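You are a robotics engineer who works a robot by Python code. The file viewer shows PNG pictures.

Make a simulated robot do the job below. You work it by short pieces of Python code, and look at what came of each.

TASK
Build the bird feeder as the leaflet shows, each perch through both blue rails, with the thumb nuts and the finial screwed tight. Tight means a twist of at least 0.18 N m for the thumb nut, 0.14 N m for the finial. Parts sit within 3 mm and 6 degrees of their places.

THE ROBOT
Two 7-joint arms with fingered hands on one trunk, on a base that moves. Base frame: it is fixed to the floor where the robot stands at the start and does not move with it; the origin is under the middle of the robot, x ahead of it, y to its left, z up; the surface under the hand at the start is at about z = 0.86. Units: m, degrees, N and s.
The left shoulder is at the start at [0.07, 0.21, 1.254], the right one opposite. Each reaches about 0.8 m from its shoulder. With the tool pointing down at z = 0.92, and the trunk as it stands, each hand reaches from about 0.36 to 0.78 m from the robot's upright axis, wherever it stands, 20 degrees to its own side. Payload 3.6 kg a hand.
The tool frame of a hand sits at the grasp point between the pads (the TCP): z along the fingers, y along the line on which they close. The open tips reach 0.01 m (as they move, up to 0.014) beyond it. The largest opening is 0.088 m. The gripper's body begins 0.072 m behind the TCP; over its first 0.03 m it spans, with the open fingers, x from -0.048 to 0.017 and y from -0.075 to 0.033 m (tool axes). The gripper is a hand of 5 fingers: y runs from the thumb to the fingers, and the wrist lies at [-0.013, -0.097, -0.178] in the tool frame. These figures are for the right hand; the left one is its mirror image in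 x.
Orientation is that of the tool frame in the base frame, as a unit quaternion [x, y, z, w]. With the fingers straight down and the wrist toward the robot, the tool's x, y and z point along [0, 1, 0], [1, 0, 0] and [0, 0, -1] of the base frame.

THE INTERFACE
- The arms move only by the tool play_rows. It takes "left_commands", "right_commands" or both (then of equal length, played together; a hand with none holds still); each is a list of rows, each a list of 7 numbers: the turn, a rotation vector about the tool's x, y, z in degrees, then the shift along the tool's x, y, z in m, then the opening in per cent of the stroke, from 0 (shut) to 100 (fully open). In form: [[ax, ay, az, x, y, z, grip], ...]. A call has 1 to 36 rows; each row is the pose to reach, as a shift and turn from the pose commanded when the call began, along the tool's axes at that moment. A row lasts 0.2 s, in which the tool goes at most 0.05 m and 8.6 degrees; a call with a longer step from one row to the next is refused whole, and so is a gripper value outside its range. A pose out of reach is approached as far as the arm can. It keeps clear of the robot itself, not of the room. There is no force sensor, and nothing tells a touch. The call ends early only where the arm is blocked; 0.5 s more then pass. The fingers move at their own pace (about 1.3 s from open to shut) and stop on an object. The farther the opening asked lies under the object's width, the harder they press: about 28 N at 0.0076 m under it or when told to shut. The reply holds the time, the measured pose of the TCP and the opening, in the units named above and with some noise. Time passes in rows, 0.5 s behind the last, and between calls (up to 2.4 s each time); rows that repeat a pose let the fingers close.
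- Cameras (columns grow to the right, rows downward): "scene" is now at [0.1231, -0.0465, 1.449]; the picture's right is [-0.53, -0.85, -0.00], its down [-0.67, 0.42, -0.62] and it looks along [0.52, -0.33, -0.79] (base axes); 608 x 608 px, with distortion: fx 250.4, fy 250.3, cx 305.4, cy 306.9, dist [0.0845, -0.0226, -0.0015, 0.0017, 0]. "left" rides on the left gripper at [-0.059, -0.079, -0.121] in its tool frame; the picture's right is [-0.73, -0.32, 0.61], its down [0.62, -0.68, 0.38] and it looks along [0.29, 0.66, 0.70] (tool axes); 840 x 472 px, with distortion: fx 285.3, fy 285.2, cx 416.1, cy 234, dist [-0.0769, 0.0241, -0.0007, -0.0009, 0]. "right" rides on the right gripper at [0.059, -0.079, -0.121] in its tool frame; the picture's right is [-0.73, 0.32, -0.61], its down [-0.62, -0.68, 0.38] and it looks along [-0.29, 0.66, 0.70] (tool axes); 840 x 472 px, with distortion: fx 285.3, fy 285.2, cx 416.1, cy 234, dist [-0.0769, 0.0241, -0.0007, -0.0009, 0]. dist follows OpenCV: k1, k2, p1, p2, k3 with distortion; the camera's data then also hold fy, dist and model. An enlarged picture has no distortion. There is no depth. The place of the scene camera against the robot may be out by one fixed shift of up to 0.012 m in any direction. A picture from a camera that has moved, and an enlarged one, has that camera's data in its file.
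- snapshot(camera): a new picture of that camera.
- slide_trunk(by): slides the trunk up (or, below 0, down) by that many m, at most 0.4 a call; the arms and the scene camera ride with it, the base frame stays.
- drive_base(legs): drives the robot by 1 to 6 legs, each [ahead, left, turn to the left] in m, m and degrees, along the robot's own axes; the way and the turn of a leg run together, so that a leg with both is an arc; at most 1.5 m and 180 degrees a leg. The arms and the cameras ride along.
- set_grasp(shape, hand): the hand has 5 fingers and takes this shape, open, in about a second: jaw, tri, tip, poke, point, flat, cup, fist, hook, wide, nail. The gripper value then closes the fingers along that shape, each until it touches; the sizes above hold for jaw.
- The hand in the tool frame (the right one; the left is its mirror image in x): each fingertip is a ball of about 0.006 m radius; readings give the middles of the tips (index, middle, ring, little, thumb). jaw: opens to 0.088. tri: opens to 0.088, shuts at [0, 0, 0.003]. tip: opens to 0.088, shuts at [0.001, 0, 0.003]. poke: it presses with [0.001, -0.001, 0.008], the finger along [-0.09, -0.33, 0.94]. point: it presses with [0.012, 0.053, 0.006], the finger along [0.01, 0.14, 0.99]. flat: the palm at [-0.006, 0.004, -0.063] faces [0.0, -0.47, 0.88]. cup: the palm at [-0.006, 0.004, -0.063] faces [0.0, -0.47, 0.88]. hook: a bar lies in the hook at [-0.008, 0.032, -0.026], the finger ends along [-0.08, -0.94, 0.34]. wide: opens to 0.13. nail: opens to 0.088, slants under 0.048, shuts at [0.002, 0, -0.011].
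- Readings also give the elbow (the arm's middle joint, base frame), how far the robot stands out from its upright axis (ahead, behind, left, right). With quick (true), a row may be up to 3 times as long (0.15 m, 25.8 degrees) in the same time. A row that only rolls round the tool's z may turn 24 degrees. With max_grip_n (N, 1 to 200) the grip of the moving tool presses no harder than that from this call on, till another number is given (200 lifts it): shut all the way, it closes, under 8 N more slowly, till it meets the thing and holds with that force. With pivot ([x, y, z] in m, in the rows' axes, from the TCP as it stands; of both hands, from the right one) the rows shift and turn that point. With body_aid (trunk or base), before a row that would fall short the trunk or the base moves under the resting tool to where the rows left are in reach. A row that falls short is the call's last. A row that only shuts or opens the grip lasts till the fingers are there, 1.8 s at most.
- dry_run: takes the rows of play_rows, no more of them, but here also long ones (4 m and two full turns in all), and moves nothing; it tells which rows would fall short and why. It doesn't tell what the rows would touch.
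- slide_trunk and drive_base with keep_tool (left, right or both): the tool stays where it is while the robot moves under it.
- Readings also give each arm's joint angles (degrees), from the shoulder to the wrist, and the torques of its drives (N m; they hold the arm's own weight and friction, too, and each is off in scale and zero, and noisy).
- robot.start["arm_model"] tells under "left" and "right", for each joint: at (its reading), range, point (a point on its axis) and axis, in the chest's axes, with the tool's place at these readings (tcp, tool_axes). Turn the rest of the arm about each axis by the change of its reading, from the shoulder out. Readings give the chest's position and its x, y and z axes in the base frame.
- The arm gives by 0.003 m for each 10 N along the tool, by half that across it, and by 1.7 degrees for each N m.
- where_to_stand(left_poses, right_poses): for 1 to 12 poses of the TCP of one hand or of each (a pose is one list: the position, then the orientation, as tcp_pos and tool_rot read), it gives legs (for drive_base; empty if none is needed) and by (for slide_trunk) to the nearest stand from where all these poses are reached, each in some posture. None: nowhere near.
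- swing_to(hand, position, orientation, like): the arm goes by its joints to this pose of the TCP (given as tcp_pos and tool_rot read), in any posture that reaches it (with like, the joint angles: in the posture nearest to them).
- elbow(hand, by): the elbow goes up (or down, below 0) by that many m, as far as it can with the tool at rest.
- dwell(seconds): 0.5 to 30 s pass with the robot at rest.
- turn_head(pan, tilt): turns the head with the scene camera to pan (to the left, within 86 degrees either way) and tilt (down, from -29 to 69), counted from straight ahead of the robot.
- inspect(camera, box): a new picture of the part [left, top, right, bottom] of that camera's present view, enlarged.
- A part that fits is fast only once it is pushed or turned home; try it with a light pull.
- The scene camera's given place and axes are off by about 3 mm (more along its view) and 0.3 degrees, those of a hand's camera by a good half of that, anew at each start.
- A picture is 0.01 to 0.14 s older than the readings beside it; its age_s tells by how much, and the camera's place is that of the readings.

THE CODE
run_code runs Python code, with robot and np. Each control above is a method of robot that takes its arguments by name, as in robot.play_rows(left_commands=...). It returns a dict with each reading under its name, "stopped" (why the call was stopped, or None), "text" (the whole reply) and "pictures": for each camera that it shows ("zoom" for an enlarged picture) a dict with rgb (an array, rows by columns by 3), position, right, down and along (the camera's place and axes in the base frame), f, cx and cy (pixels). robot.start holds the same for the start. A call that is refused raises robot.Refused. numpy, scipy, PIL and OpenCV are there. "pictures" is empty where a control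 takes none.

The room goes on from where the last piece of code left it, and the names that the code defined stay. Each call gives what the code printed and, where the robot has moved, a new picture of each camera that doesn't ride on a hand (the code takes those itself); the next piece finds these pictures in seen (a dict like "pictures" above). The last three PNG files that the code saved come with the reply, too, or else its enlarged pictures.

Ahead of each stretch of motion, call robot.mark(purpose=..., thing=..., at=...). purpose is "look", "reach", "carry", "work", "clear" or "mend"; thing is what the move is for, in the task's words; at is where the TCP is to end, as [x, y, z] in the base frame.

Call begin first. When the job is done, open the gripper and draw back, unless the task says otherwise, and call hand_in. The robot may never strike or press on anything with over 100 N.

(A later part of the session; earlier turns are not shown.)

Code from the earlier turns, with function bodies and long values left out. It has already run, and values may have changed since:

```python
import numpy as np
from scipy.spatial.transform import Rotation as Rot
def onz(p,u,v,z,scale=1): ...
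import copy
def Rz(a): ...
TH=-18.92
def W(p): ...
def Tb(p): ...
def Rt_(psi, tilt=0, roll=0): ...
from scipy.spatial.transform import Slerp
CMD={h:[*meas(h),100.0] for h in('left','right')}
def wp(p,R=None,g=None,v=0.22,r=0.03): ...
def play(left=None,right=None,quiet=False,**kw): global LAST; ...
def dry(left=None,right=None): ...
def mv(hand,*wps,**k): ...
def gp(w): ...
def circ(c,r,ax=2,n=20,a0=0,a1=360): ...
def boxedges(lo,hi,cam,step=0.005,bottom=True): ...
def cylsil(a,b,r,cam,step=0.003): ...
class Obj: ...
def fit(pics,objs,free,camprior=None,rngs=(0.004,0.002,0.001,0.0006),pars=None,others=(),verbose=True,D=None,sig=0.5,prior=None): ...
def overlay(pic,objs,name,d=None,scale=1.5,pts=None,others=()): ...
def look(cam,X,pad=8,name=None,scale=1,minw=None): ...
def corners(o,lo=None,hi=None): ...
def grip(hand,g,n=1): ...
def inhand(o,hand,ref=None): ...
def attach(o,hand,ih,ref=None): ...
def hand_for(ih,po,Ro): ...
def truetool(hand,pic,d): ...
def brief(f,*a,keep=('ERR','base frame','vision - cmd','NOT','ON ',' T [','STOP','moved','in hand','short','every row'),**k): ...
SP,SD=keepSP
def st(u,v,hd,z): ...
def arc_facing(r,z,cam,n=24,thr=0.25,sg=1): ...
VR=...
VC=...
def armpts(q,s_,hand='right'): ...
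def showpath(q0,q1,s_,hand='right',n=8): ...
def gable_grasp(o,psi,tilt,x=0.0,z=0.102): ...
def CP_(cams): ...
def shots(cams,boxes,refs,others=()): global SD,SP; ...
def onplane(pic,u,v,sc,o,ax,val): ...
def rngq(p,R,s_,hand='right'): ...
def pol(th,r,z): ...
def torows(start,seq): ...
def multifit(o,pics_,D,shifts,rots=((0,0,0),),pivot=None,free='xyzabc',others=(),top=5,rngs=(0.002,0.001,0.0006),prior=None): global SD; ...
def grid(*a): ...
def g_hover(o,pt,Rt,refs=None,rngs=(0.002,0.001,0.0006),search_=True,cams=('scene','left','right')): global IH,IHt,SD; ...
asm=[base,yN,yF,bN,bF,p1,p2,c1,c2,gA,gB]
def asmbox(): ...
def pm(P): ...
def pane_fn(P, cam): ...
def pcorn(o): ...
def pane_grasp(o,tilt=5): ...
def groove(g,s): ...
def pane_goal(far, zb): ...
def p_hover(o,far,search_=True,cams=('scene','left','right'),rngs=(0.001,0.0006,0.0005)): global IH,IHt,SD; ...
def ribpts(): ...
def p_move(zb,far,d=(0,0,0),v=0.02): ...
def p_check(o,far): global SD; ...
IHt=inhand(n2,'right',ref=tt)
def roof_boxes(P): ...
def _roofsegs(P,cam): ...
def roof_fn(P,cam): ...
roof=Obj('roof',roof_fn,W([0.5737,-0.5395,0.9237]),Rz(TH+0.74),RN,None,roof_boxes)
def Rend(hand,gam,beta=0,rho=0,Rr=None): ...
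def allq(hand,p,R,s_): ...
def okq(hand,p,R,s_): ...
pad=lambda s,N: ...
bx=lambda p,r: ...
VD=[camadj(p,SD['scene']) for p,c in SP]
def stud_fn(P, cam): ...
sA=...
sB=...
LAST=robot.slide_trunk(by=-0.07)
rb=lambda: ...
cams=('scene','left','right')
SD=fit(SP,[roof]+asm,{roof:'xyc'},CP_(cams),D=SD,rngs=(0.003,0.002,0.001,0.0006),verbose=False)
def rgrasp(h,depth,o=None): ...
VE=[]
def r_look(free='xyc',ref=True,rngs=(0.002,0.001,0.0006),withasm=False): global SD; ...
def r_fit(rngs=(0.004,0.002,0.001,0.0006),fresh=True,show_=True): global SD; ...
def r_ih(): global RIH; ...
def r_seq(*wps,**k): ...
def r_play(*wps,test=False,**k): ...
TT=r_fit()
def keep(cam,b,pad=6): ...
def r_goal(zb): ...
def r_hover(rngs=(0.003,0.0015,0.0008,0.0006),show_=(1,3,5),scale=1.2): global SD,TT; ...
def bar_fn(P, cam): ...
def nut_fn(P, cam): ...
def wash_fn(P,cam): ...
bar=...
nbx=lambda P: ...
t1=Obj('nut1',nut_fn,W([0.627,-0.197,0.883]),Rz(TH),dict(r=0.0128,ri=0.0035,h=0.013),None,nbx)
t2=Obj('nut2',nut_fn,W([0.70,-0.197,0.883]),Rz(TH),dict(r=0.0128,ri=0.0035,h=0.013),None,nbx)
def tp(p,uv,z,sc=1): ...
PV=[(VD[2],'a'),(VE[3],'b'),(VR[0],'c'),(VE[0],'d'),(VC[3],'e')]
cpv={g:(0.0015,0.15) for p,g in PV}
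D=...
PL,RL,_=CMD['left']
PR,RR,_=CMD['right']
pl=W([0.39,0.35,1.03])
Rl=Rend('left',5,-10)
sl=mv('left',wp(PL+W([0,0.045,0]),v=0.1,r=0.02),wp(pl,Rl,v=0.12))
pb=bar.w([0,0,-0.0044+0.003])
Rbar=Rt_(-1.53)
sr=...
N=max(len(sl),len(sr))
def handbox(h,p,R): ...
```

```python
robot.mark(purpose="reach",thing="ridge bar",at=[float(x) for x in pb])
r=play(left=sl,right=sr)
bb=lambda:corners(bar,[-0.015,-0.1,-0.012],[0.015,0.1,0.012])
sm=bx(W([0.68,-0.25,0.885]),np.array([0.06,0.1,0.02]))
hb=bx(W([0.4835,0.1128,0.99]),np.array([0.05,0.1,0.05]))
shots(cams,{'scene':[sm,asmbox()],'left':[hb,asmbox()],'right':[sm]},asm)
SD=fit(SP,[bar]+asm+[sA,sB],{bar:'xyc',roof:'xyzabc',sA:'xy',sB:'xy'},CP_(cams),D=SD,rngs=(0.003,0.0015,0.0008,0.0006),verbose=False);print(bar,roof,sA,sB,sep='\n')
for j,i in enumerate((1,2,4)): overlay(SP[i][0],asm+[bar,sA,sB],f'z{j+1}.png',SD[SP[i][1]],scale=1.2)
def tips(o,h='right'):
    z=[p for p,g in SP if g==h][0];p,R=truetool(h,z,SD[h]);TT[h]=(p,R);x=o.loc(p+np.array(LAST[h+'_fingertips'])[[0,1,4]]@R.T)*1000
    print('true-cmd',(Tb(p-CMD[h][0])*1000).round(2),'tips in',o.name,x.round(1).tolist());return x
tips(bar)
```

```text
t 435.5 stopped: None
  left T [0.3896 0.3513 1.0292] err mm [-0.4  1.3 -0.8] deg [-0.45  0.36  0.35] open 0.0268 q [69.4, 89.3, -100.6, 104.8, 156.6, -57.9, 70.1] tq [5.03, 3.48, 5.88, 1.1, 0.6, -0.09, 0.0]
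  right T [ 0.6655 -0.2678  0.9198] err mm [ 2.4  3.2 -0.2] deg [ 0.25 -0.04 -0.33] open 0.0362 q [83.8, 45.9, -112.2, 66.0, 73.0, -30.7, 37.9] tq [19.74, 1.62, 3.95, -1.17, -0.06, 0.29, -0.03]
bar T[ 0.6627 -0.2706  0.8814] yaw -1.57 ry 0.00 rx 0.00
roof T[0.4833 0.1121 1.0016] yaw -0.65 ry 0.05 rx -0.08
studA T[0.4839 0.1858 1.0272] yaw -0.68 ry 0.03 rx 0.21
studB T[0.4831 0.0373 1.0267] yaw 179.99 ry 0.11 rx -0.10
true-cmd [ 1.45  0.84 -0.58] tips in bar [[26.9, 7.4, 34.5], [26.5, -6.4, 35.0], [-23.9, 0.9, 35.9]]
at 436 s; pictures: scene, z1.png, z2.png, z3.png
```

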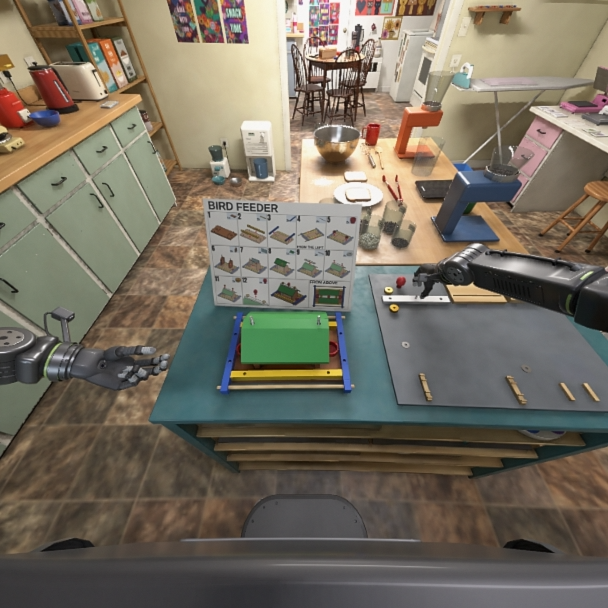

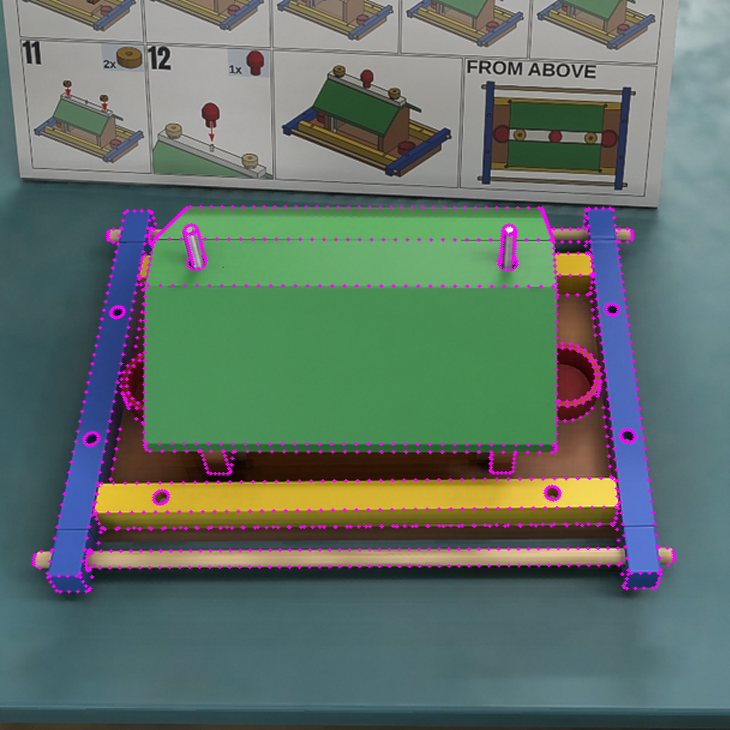

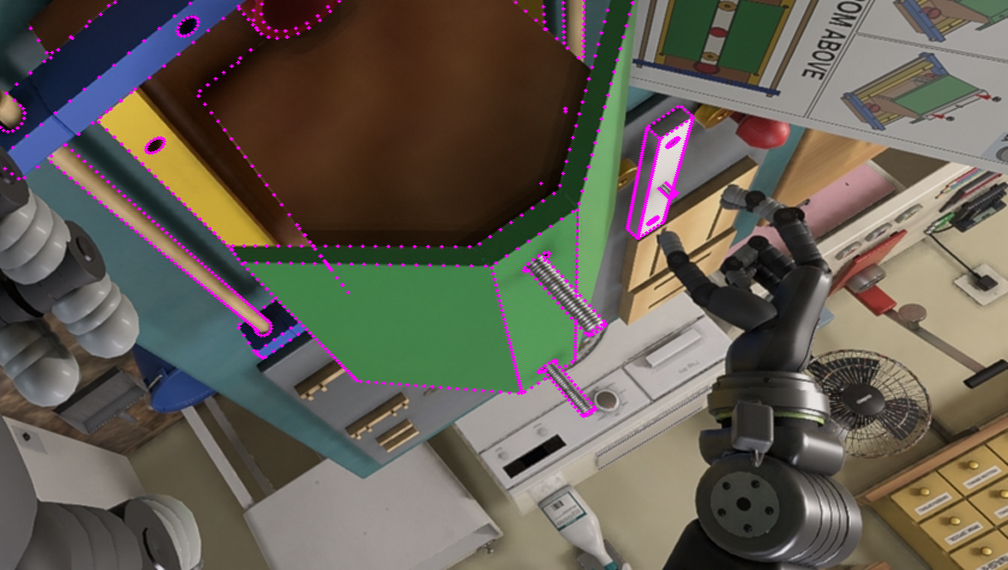

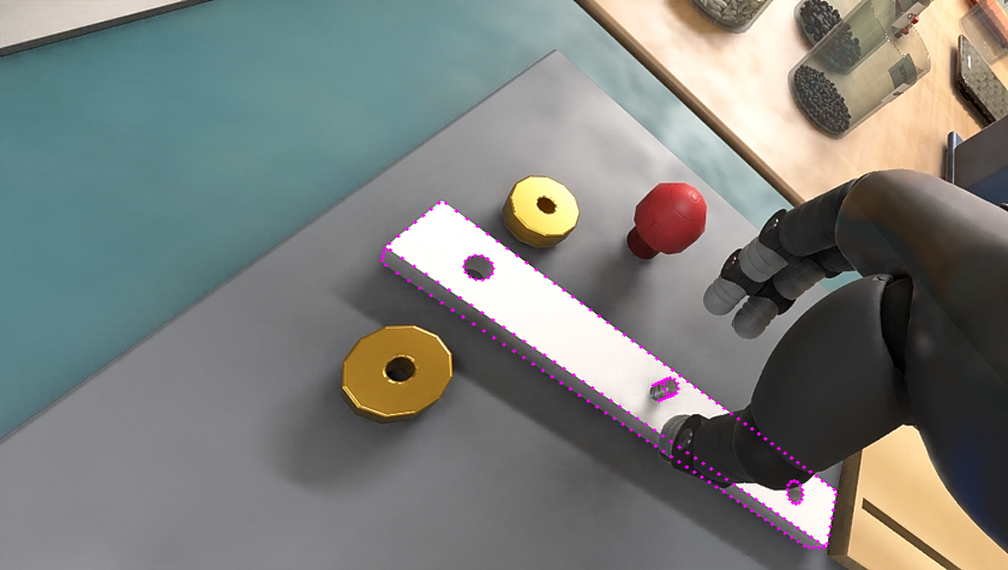

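```python
VF=[keep('right',bx(W([0.70,-0.22,0.89]),np.array([0.035,0.035,0.02]))),keep('right',bx(t1.p,0.02))]
P,R,g=CMD['right'];d=bar.R@np.array([-0.0013,-0.0006,-0.0392])
play(right=mv('right',wp(P+d*[1,1,0.4],v=0.08,r=0.005),wp(P+d,v=0.05)),quiet=True)
r=play(right=grip('right',0,1),max_grip_n=8)
def b_look(free='xyzabc',cams_=('scene','left','right'),show_=None,rngs=(0.003,0.0015,0.0008,0.0006),extra={}):
    global SD
    shots(cams_,{'scene':[bb(),asmbox()],'left':[bb(),asmbox()],'right':[bb(),asmbox()]} if np.linalg.norm(bar.p-roof.p)<0.15 else {'scene':[bb(),asmbox()],'left':[bb(),asmbox()],'right':[bb()]},asm,others=[bar])
    SD=fit(SP,[bar]+asm+list(extra),{bar:free,**extra},CP_(cams_),D=SD,rngs=rngs,verbose=False);print(bar)
    for j,i in enumerate(show_ or (0,2,4)): overlay(SP[i][0],asm+[bar,sA,sB],f'z{j+1}.png',SD[SP[i][1]],scale=1.2)
    return tips(bar)
b_look()
```

```text
t 437.8 stopped: None
  right T [ 0.6643 -0.2707  0.8783] err mm [ 2.5  0.8 -2.5] deg [ 0.25 -0.04 -0.17] open 0.0189 q [78.4, 43.3, -111.5, 60.7, 72.5, -26.5, 37.4] tq [18.21, 1.71, 2.79, -0.94, -0.11, 0.16, -0.01]
bar T[ 0.66   -0.2708  0.8811] yaw -1.21 ry -0.18 rx 0.01
true-cmd [ 1.49 -0.34 -1.18] tips in bar [[16.7, 7.0, -4.7], [18.9, -8.2, -5.2], [-15.3, -0.7, -4.6]]
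at 438 s; pictures: scene, z1.png, z2.png, z3.png
```

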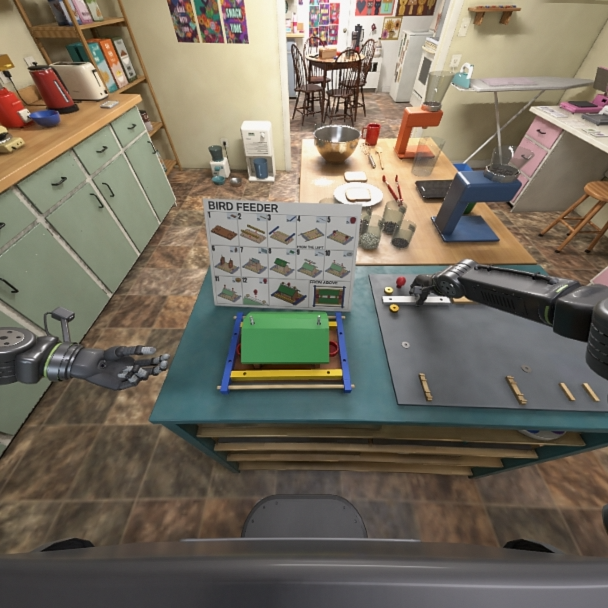

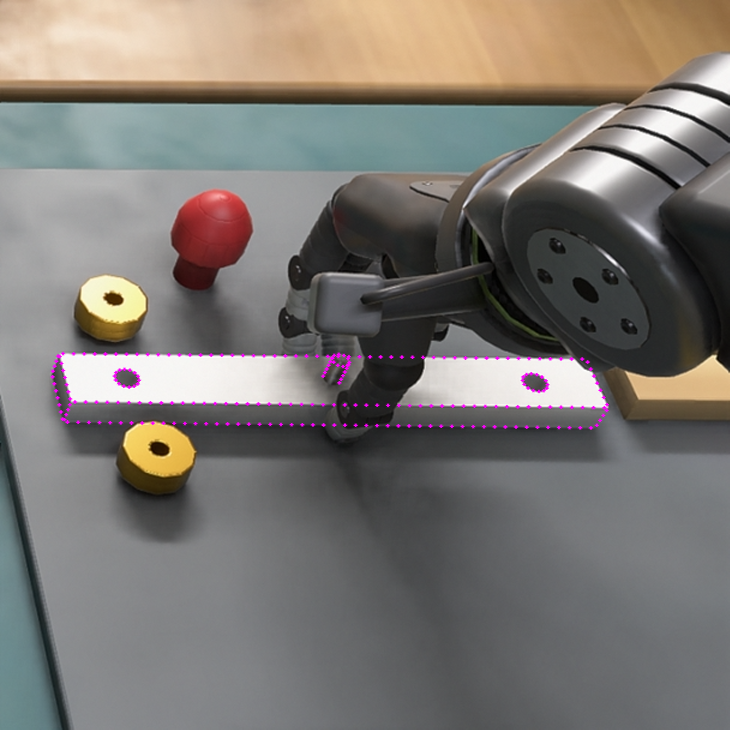

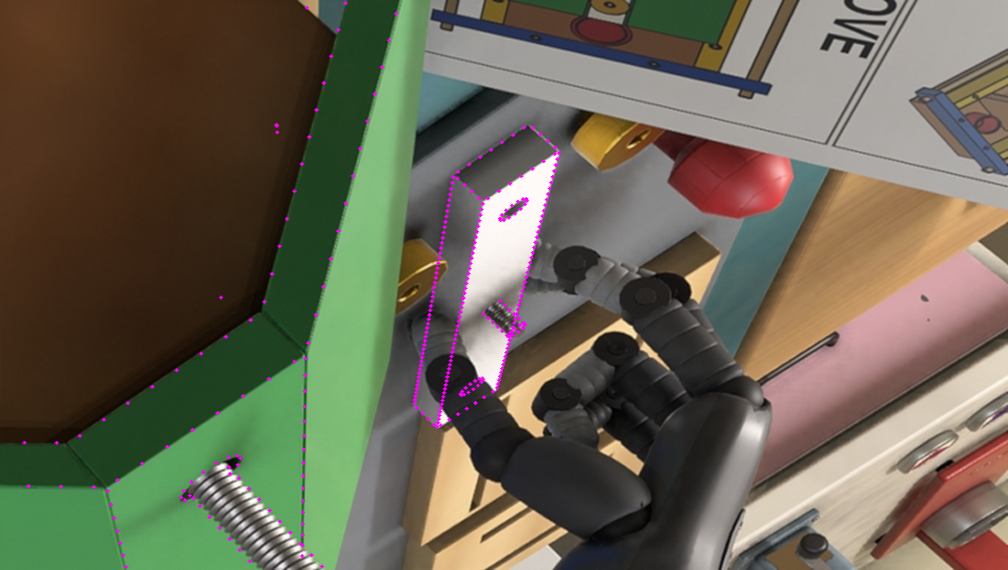

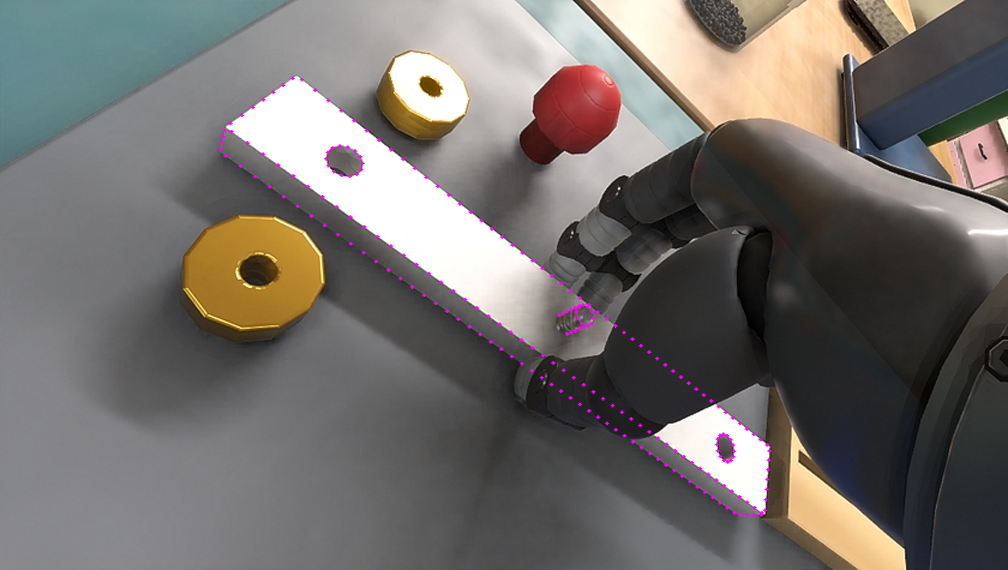

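```python
VF+=[keep('right',bx(W([0.70,-0.22,0.89]),np.array([0.035,0.035,0.02]))),keep('right',bx(t1.p,0.02)),keep('scene',bx(W([0.68,-0.22,0.89]),np.array([0.06,0.04,0.02]))),keep('left',bx(W([0.70,-0.22,0.89]),np.array([0.035,0.035,0.02])))]
IH=inhand(bar,'right')
def b_goal(zb):
    y=sA.p-sB.p;y[2]=0;y/=np.linalg.norm(y);Rg=np.array([np.cross(y,[0,0,1]),y,[0,0,1]]).T;c=(sA.p+sB.p)/2;return c+[0,0,zb+bar.par['h']],Rg
sA.p=W([0.4838,0.1868,1.0272]);sB.p=W([0.4832,0.0370,1.0267])
c,Rg=b_goal(0.012);Pg,Rh=hand_for(IH,c,Rg);P,R,g=CMD['right']
s=mv('right',wp(P+[0,0,0.05],v=0.08,r=0.03),wp(W([0.54,-0.15,1.07]),Rh,v=0.16,r=0.06),wp(Pg+[0,0,0.018],v=0.16,r=0.015),wp(Pg,v=0.05),acc=0.35)
print(len(s));r=dry(right=s)
```

```text
bar in hand [ 0.7 -1.7 -0.3] [ 0.32 -0.18  0.01]
21
every row is in reach
right fingertips at the last pose, as now bent (base frame): [[0.512, -0.049, 1.046], [0.508, -0.064, 1.047], [0.484, -0.07, 1.096], [0.48, -0.079, 1.102], [0.479, -0.046, 1.047]]
at 438 s; pictures: scene, 1520_zoom.png, 1521_zoom.png, 1522_zoom.png
```

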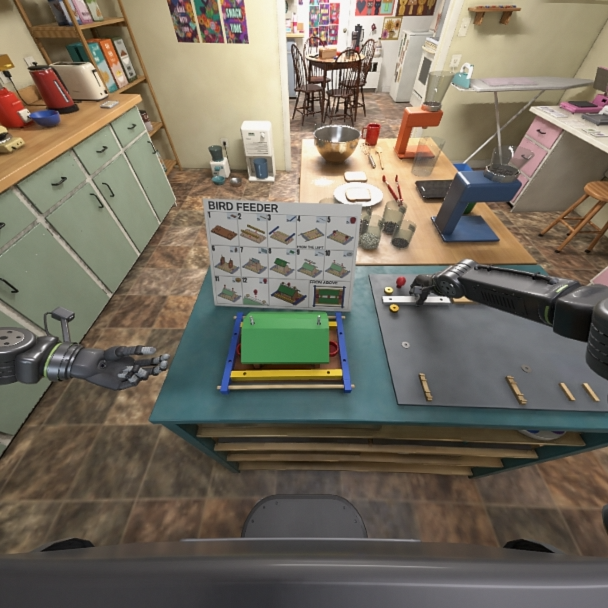

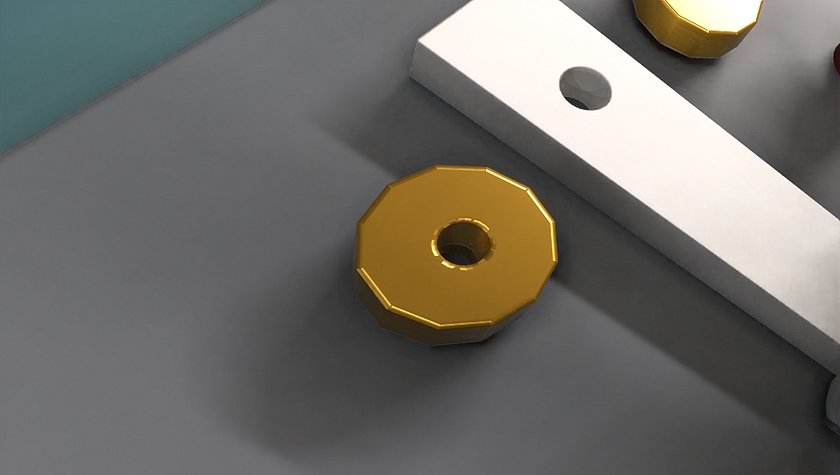

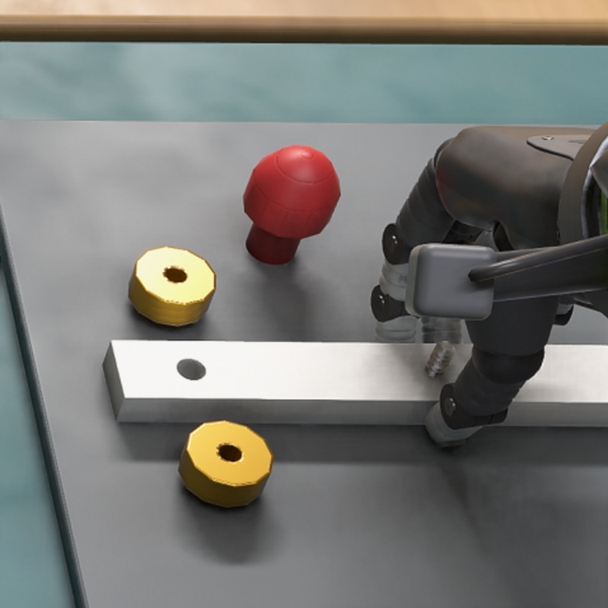

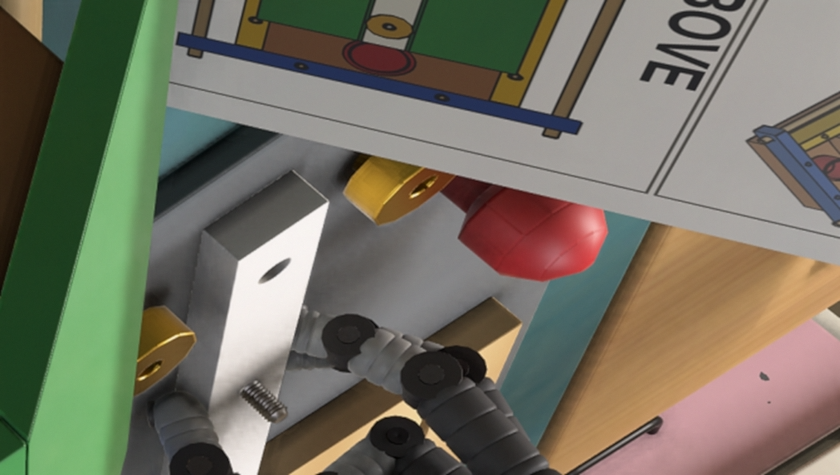

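```python
robot.mark(purpose="carry",thing="ridge bar",at=[float(x) for x in hand_for(IH,*b_goal(-0.0253))[0]])
r=play(right=s)
def b_hover(search_=False,show_=None):
    global IH,SD
    attach(bar,'right',IH)
    if search_:
        shots(cams,{c:[bb(),asmbox()] for c in cams},asm,others=[bar]);tt=truetool('right',SP[4][0],SD['right']);attach(bar,'right',IHt,ref=tt)
        brief(multifit,bar,[SP[0],SP[2],SP[4]],SD,grid([-0.001,0,.001],[0],[-0.001,0,0.001]),grid([-2,0,2],[-2,0,2],[-1.5,0,1.5]),pivot=tt[0],others=asm,rngs=(0.0015,0.001,0.0006),keep=('scores',))
    b_look(rngs=(0.0015,0.0008,0.0006),show_=show_);IH=inhand(bar,'right')
    print('ERR holes A,B',[(Tb(bar.w([0,s*0.075,-bar.par['h']])-o.p)*1000).round(2).tolist() for s,o in((1,sA),(-1,sB))])
IHt=(IH[0]-TT['right'][1].T@W([0.0015,-0.0003,-0.0012]),IH[1])
b_hover(True)
```

```text
t 442.5 stopped: None
  right T [0.4864 0.112  1.0511] err mm [1.2 0.8 1. ] deg [ 0.07 -0.09  0.09] open 0.0168 q [111.1, 10.2, -116.1, 110.6, 63.7, -69.8, 109.1] tq [17.78, 1.33, 3.81, -1.44, -0.35, -0.09, 0.08]
bar T[0.4849 0.1126 1.0521] yaw 0.44 ry 0.74 rx 0.24 scores [385, 384, 385, 307, 348]
bar T[0.4849 0.1126 1.0521] yaw 0.46 ry 0.91 rx 0.26
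true-cmd [ 1.76 -0.04  0.53] tips in bar [[15.7, 6.4, -4.6], [16.7, -9.3, -4.6], [-15.1, -0.6, -5.0]]
bar in hand [ 1.4 -0.4 -2. ] [1.01 0.73 0.26]
ERR holes A,B [[0.28, 0.8, 13.83], [2.07, 0.6, 13.66]]
at 442 s; pictures: scene, z1.png, z2.png, z3.png
```

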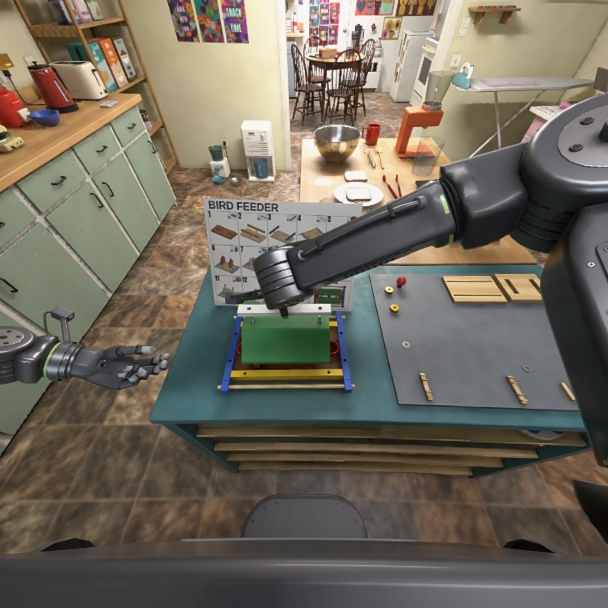

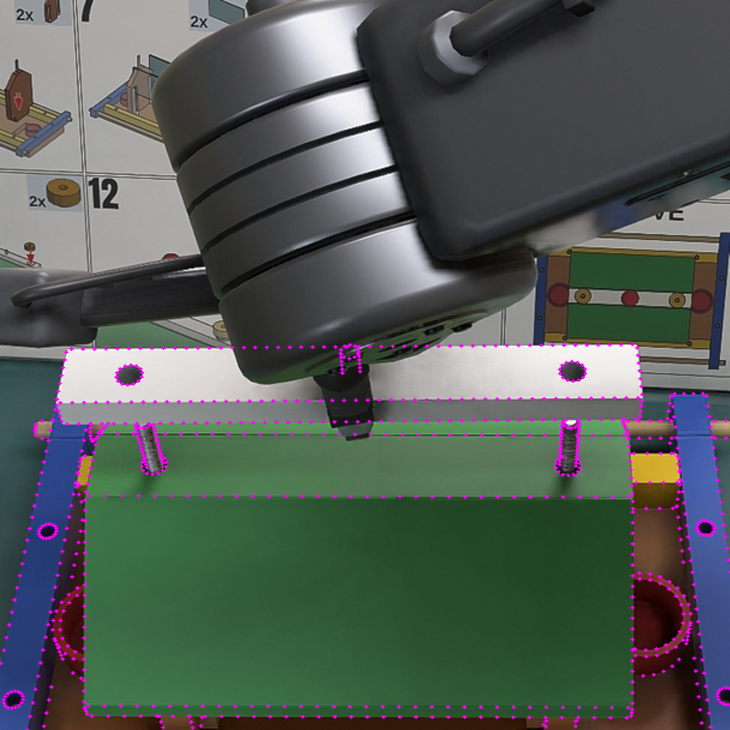

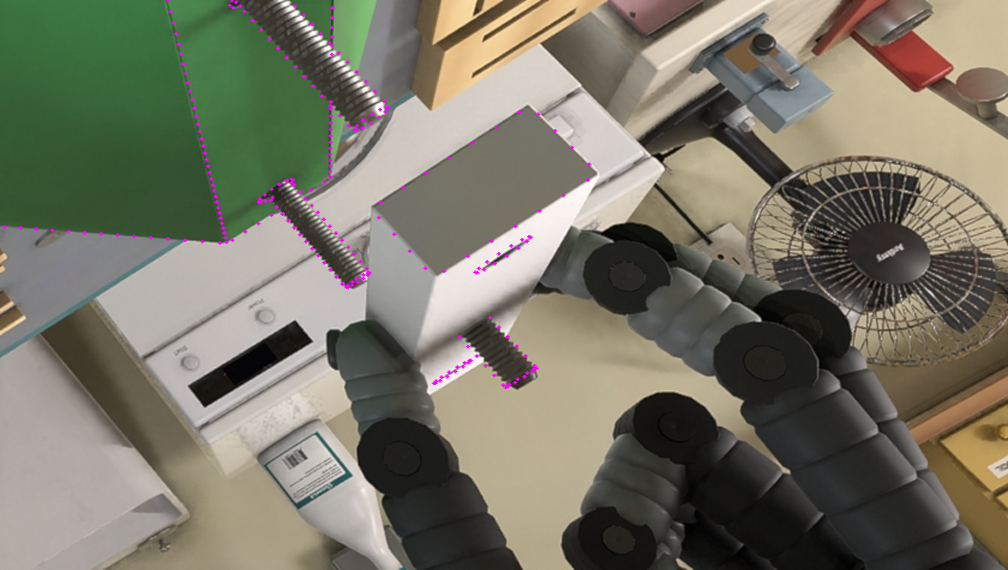

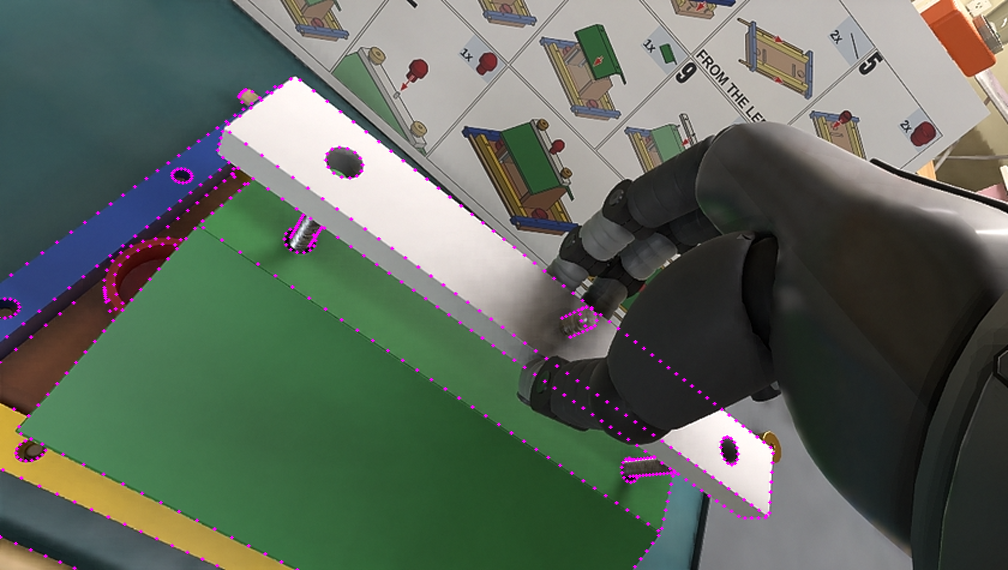

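```python
def b_move(zb,d=(0,0,0),v=0.02):
    c,Rp=b_goal(zb);P,R=hand_for(IH,c+W(d),Rp);dz=CMD['right'][0][2]-P[2]
    play(right=mv('right',wp(P+[0,0,dz*0.6],R,v=v,r=0.002),wp(P,v=v),wmax=8),quiet=True)
b_move(0.002);b_hover(show_=(0,2))
```

```text
bar T[0.4841 0.1111 1.0409] yaw 2.20 ry -0.51 rx 0.14
true-cmd [ 2.5  -0.29  1.14] tips in bar [[16.1, 6.4, -4.6], [17.0, -8.9, -4.7], [-14.4, -1.6, -4.1]]
bar in hand [ 0.5  0.2 -2.5] [3.43 0.21 0.44]
ERR holes A,B [[-2.49, -0.75, 2.45], [3.87, -0.84, 2.57]]
at 444 s; pictures: scene, z1.png, z2.png
```

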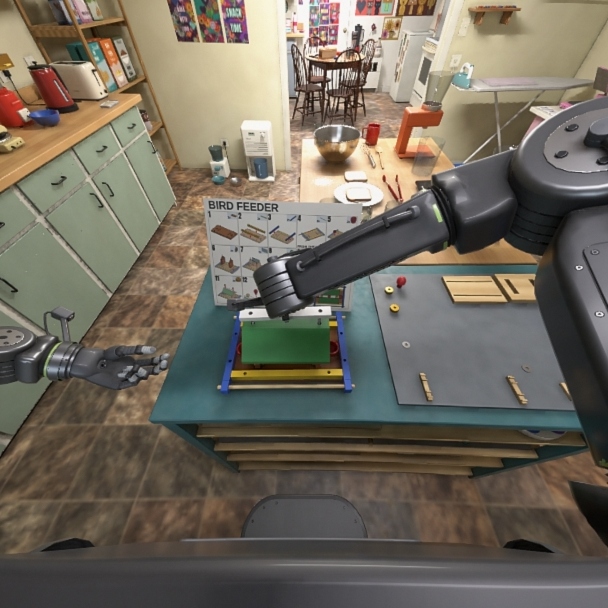

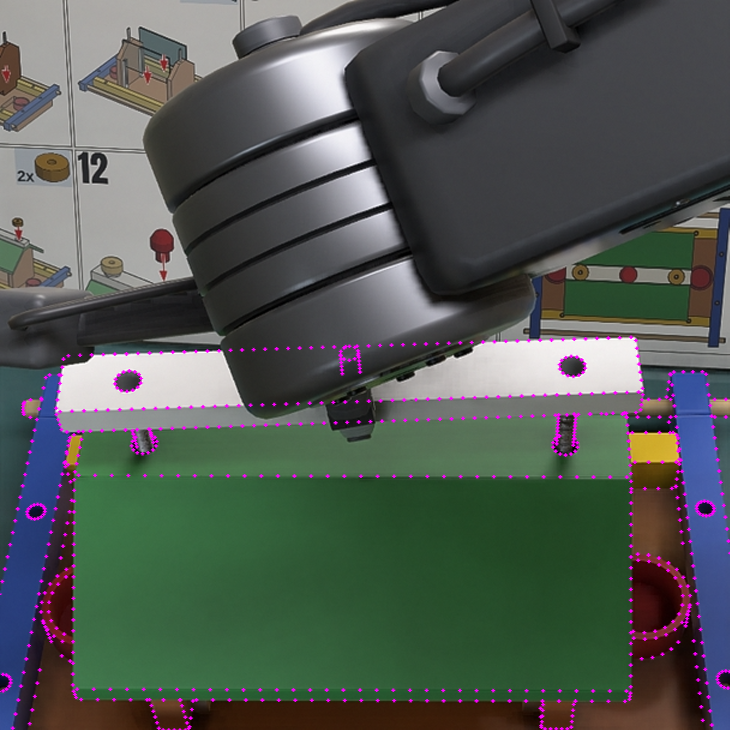

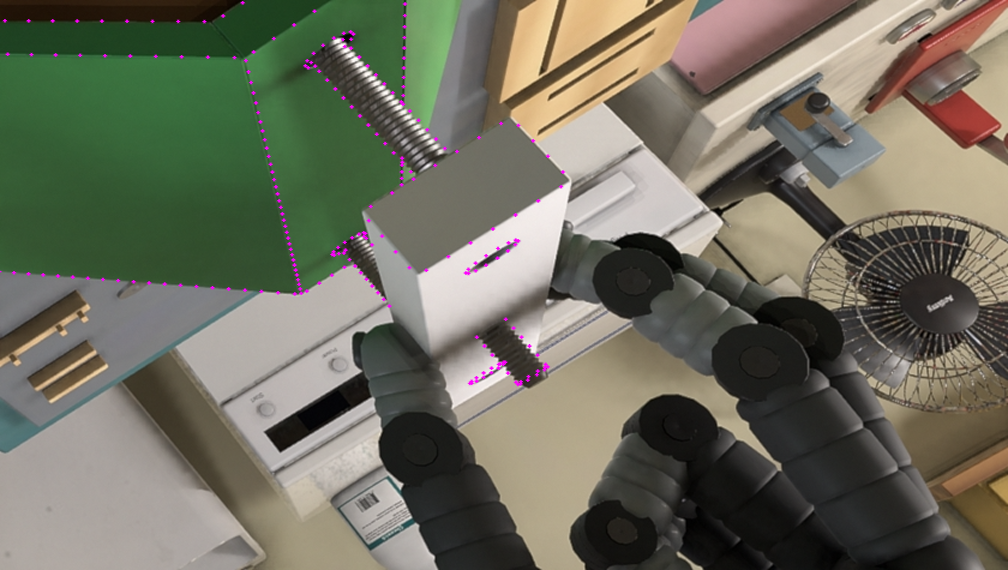

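```python
b_move(0.0018,v=0.012);b_hover(show_=(0,))
```

```text
bar T[0.483  0.1129 1.0399] yaw -2.11 ry 0.36 rx -0.46
true-cmd [1.97 0.06 0.74] tips in bar [[16.0, 6.3, -4.6], [17.4, -8.9, -4.8], [-14.5, -0.4, -4.6]]
bar in hand [ 1.5 -0.4 -2.3] [ 1.55  0.59 -0.03]
ERR holes A,B [[1.86, 1.01, 0.74], [-3.06, 0.91, 2.44]]
at 445 s; pictures: scene, z1.png
```

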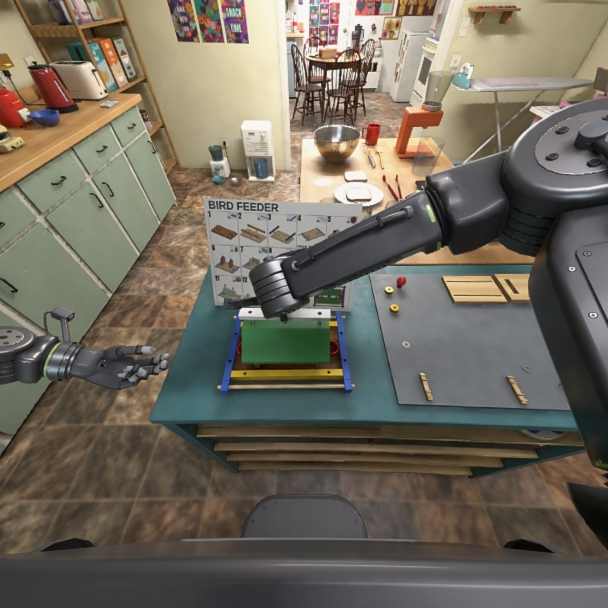

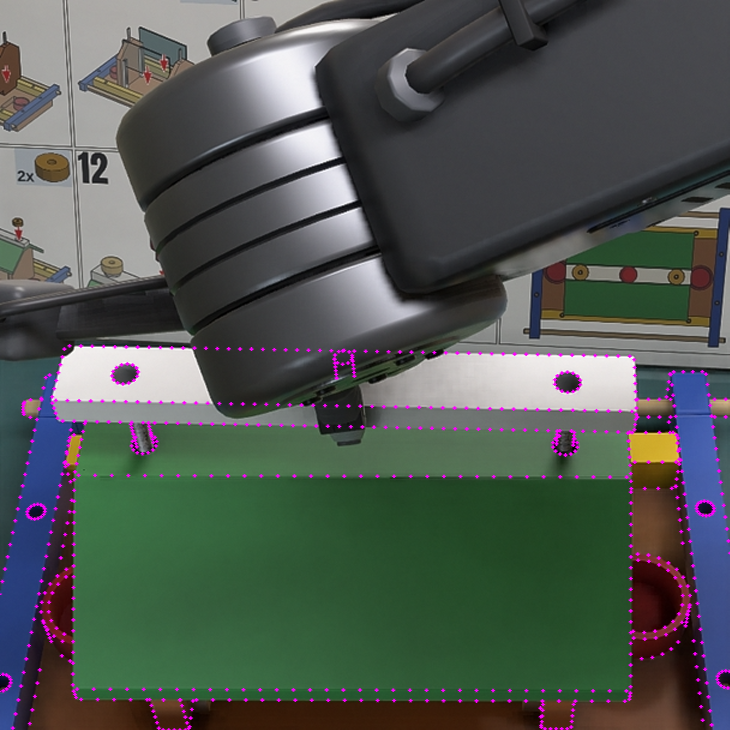

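```python
def b_quick():
    z=look('right',bb(),pad=14);d=SD['right'];q=copy.copy(bar);fit([(z,'right')],[q],{q:'xyzabc'},D={'right':d},rngs=(0.003,0.0015,0.0008),verbose=False);return q
for i in range(6):
    q=b_quick();r=robot.snapshot(camera='left');print(r.get('time'),q,r.get('right_opening'),r.get('right_fingertips'))
```

```text
None bar T[0.483  0.1129 1.0399] yaw -2.08 ry 0.44 rx -0.40 None None
None bar T[0.483  0.1129 1.0399] yaw -2.07 ry 0.45 rx -0.39 None None
None bar T[0.483  0.1129 1.0399] yaw -2.08 ry 0.45 rx -0.40 None None
None bar T[0.483  0.1129 1.0399] yaw -2.08 ry 0.44 rx -0.40 None None
None bar T[0.483  0.1129 1.0399] yaw -2.07 ry 0.45 rx -0.39 None None
None bar T[0.483  0.1129 1.0399] yaw -2.08 ry 0.44 rx -0.40 None None
at 445 s; pictures: 1573_zoom.png, 1575_zoom.png, 1577_zoom.png
```

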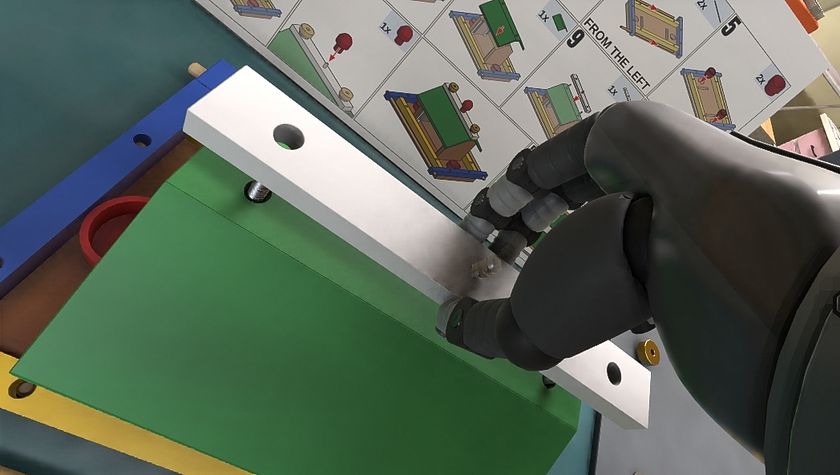

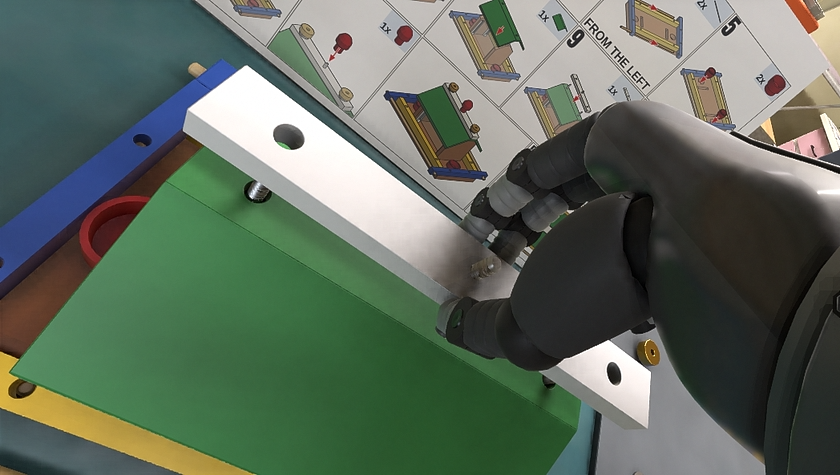

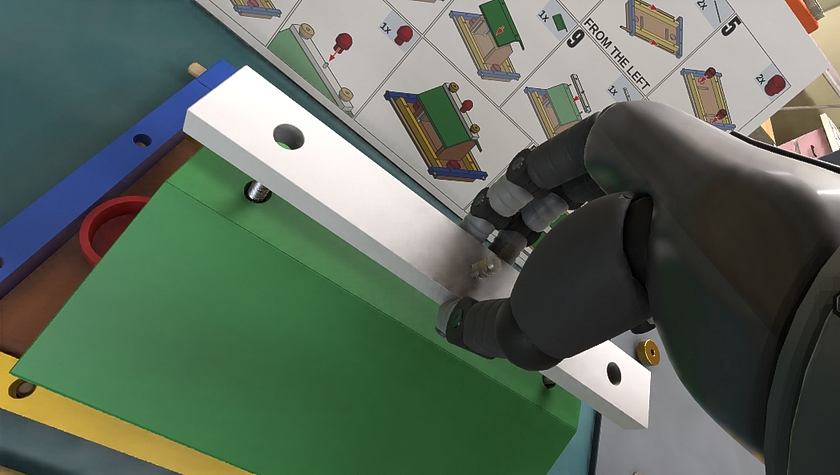

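```python
def b_fix(dz=0,gain=(0.8,0.8,0.85),lev=0.8,v=0.015):
    c,Rg=b_goal(0);d=Tb(c-bar.p);d=np.array([d[0]*gain[0],d[1]*gain[1],dz]);rv=Rot.from_matrix(Rg@bar.R.T).as_rotvec()*np.array([lev,lev,gain[2]])
    P,R=hand_for(IH,bar.p+W(d),Rot.from_rotvec(rv).as_matrix()@bar.R);s=mv('right',wp(P,R,v=v),wmax=15);play(right=s,quiet=True);print(len(s),'rows')
b_fix(dz=0.0001);b_hover(show_=(0,))
```

```text
2 rows
bar T[0.4842 0.112  1.0405] yaw -0.64 ry -0.08 rx -0.13
true-cmd [ 2.73 -0.03  1.26] tips in bar [[16.0, 6.3, -4.6], [17.4, -8.9, -4.8], [-14.5, -0.4, -4.5]]
bar in hand [ 1.5  0.4 -2.8] [ 1.43  0.43 -0.07]
ERR holes A,B [[1.22, 0.16, 1.76], [0.15, -0.03, 2.6]]
at 446 s; pictures: scene, z1.png
```

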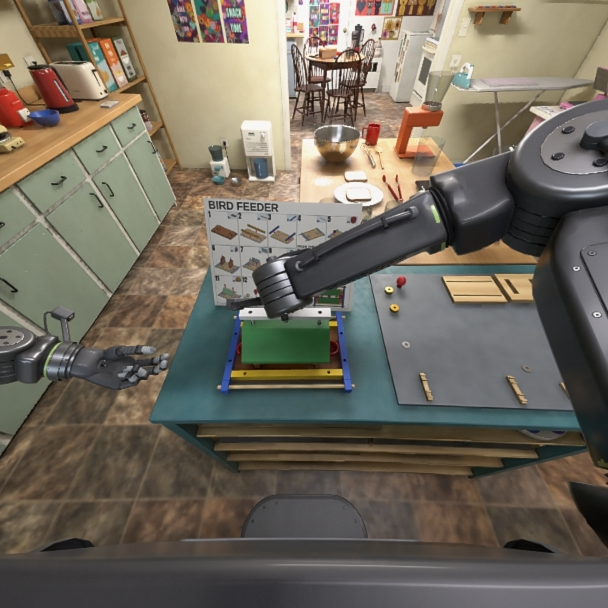

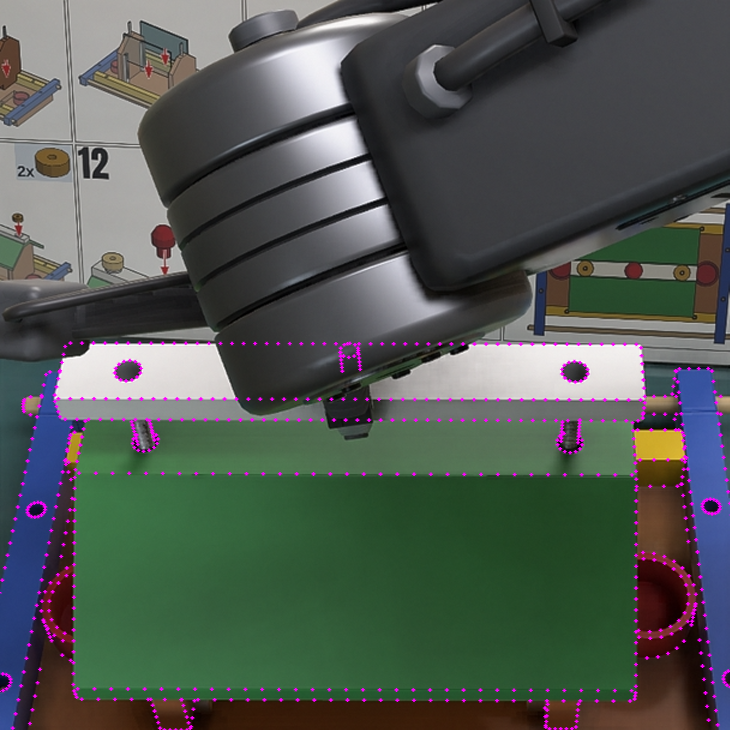

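```python
P,R=hand_for(IH,bar.p+W([-0.0004,0,0]),Rz(0.3)@bar.R)
play(right=mv('right',wp(P+[0,0,-0.001],R,v=0.02,r=0.0005),wp(P+[0,0,-0.006],v=0.02)),quiet=True);b_hover(show_=(0,4))
```

```text
bar T[0.4838 0.1121 1.0342] yaw -0.28 ry -0.00 rx -0.38
true-cmd [2.76 0.07 0.86] tips in bar [[16.0, 6.3, -4.7], [17.4, -8.9, -4.9], [-14.5, -0.4, -4.5]]
bar in hand [ 1.6  0.4 -2.4] [ 1.49  0.51 -0.32]
ERR holes A,B [[0.32, 0.21, -4.92], [0.2, 0.02, -3.44]]
at 447 s; pictures: scene, z1.png, z2.png
```

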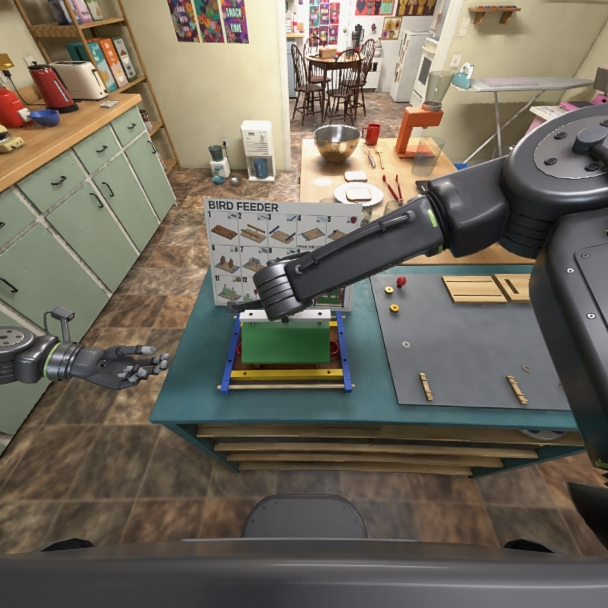

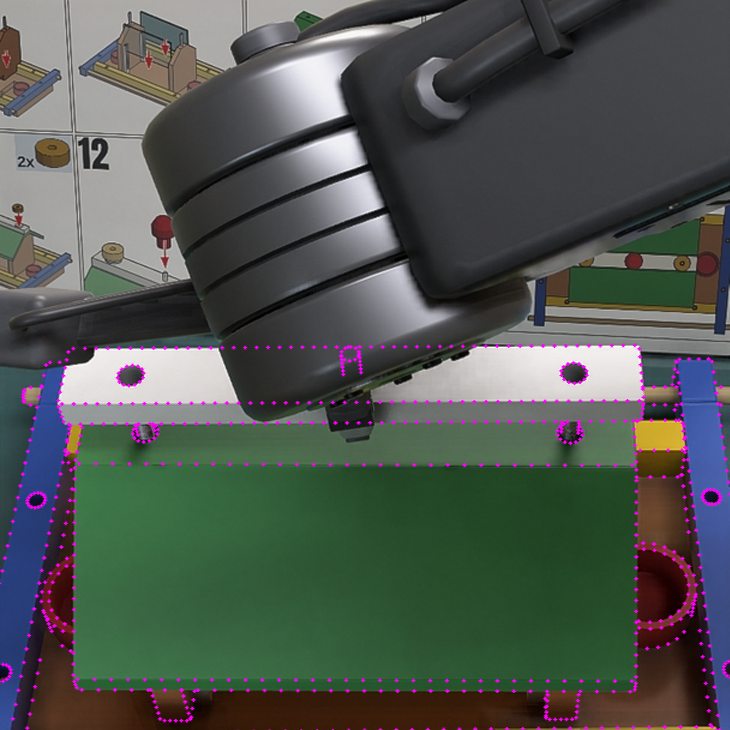

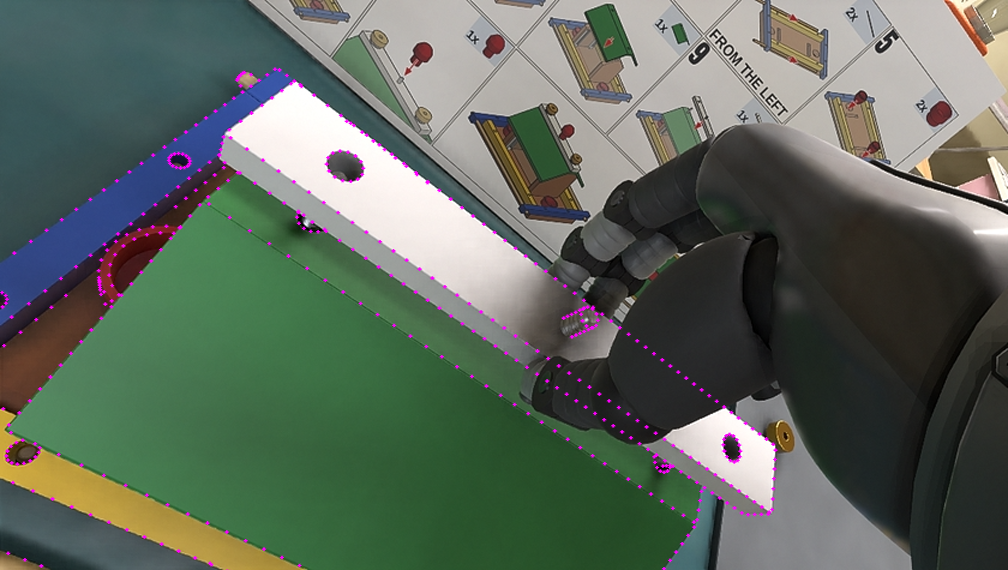

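```python
dz=(roof.p[2]+bar.par['h'])-bar.p[2];print(dz)
P,R,g=CMD['right'];play(right=mv('right',wp(P+[0,0,dz+0.002],v=0.03,r=0.001),wp(P+[0,0,dz-0.0008],v=0.01)),quiet=True);b_hover(show_=(0,))
if abs(bar.p[2]-roof.p[2]-bar.par['h'])<0.001:
    robot.mark(purpose="clear",thing="ridge bar",at=[float(x) for x in CMD['right'][0]+[0,0,0.05]])
    play(right=grip('right',gp(0.038),1),quiet=True);b_look(rngs=(0.0015,0.0008,0.0006));print(roof)
```

```text
-0.021124229165726982
bar T[0.4844 0.1119 1.0132] yaw -0.19 ry -0.04 rx 0.19
true-cmd [ 3.38 -0.06  1.57] tips in bar [[16.0, 6.3, -5.1], [17.4, -9.0, -5.1], [-14.5, -0.4, -4.8]]
bar in hand [ 1.4  1.  -3.4] [1.58 0.48 0.25]
ERR holes A,B [[0.84, 0.17, -25.11], [0.95, -0.03, -25.11]]
bar T[0.4844 0.112  1.0134] yaw -0.21 ry -0.04 rx 0.10
true-cmd [ 3.39 -0.26  0.96] tips in bar [[27.9, 4.9, -6.8], [27.1, -9.3, -5.0], [-23.3, -1.4, -6.1]]
roof T[0.4833 0.1121 1.0016] yaw -0.65 ry 0.05 rx -0.08
at 450 s; pictures: scene, z1.png, z2.png, z3.png
```

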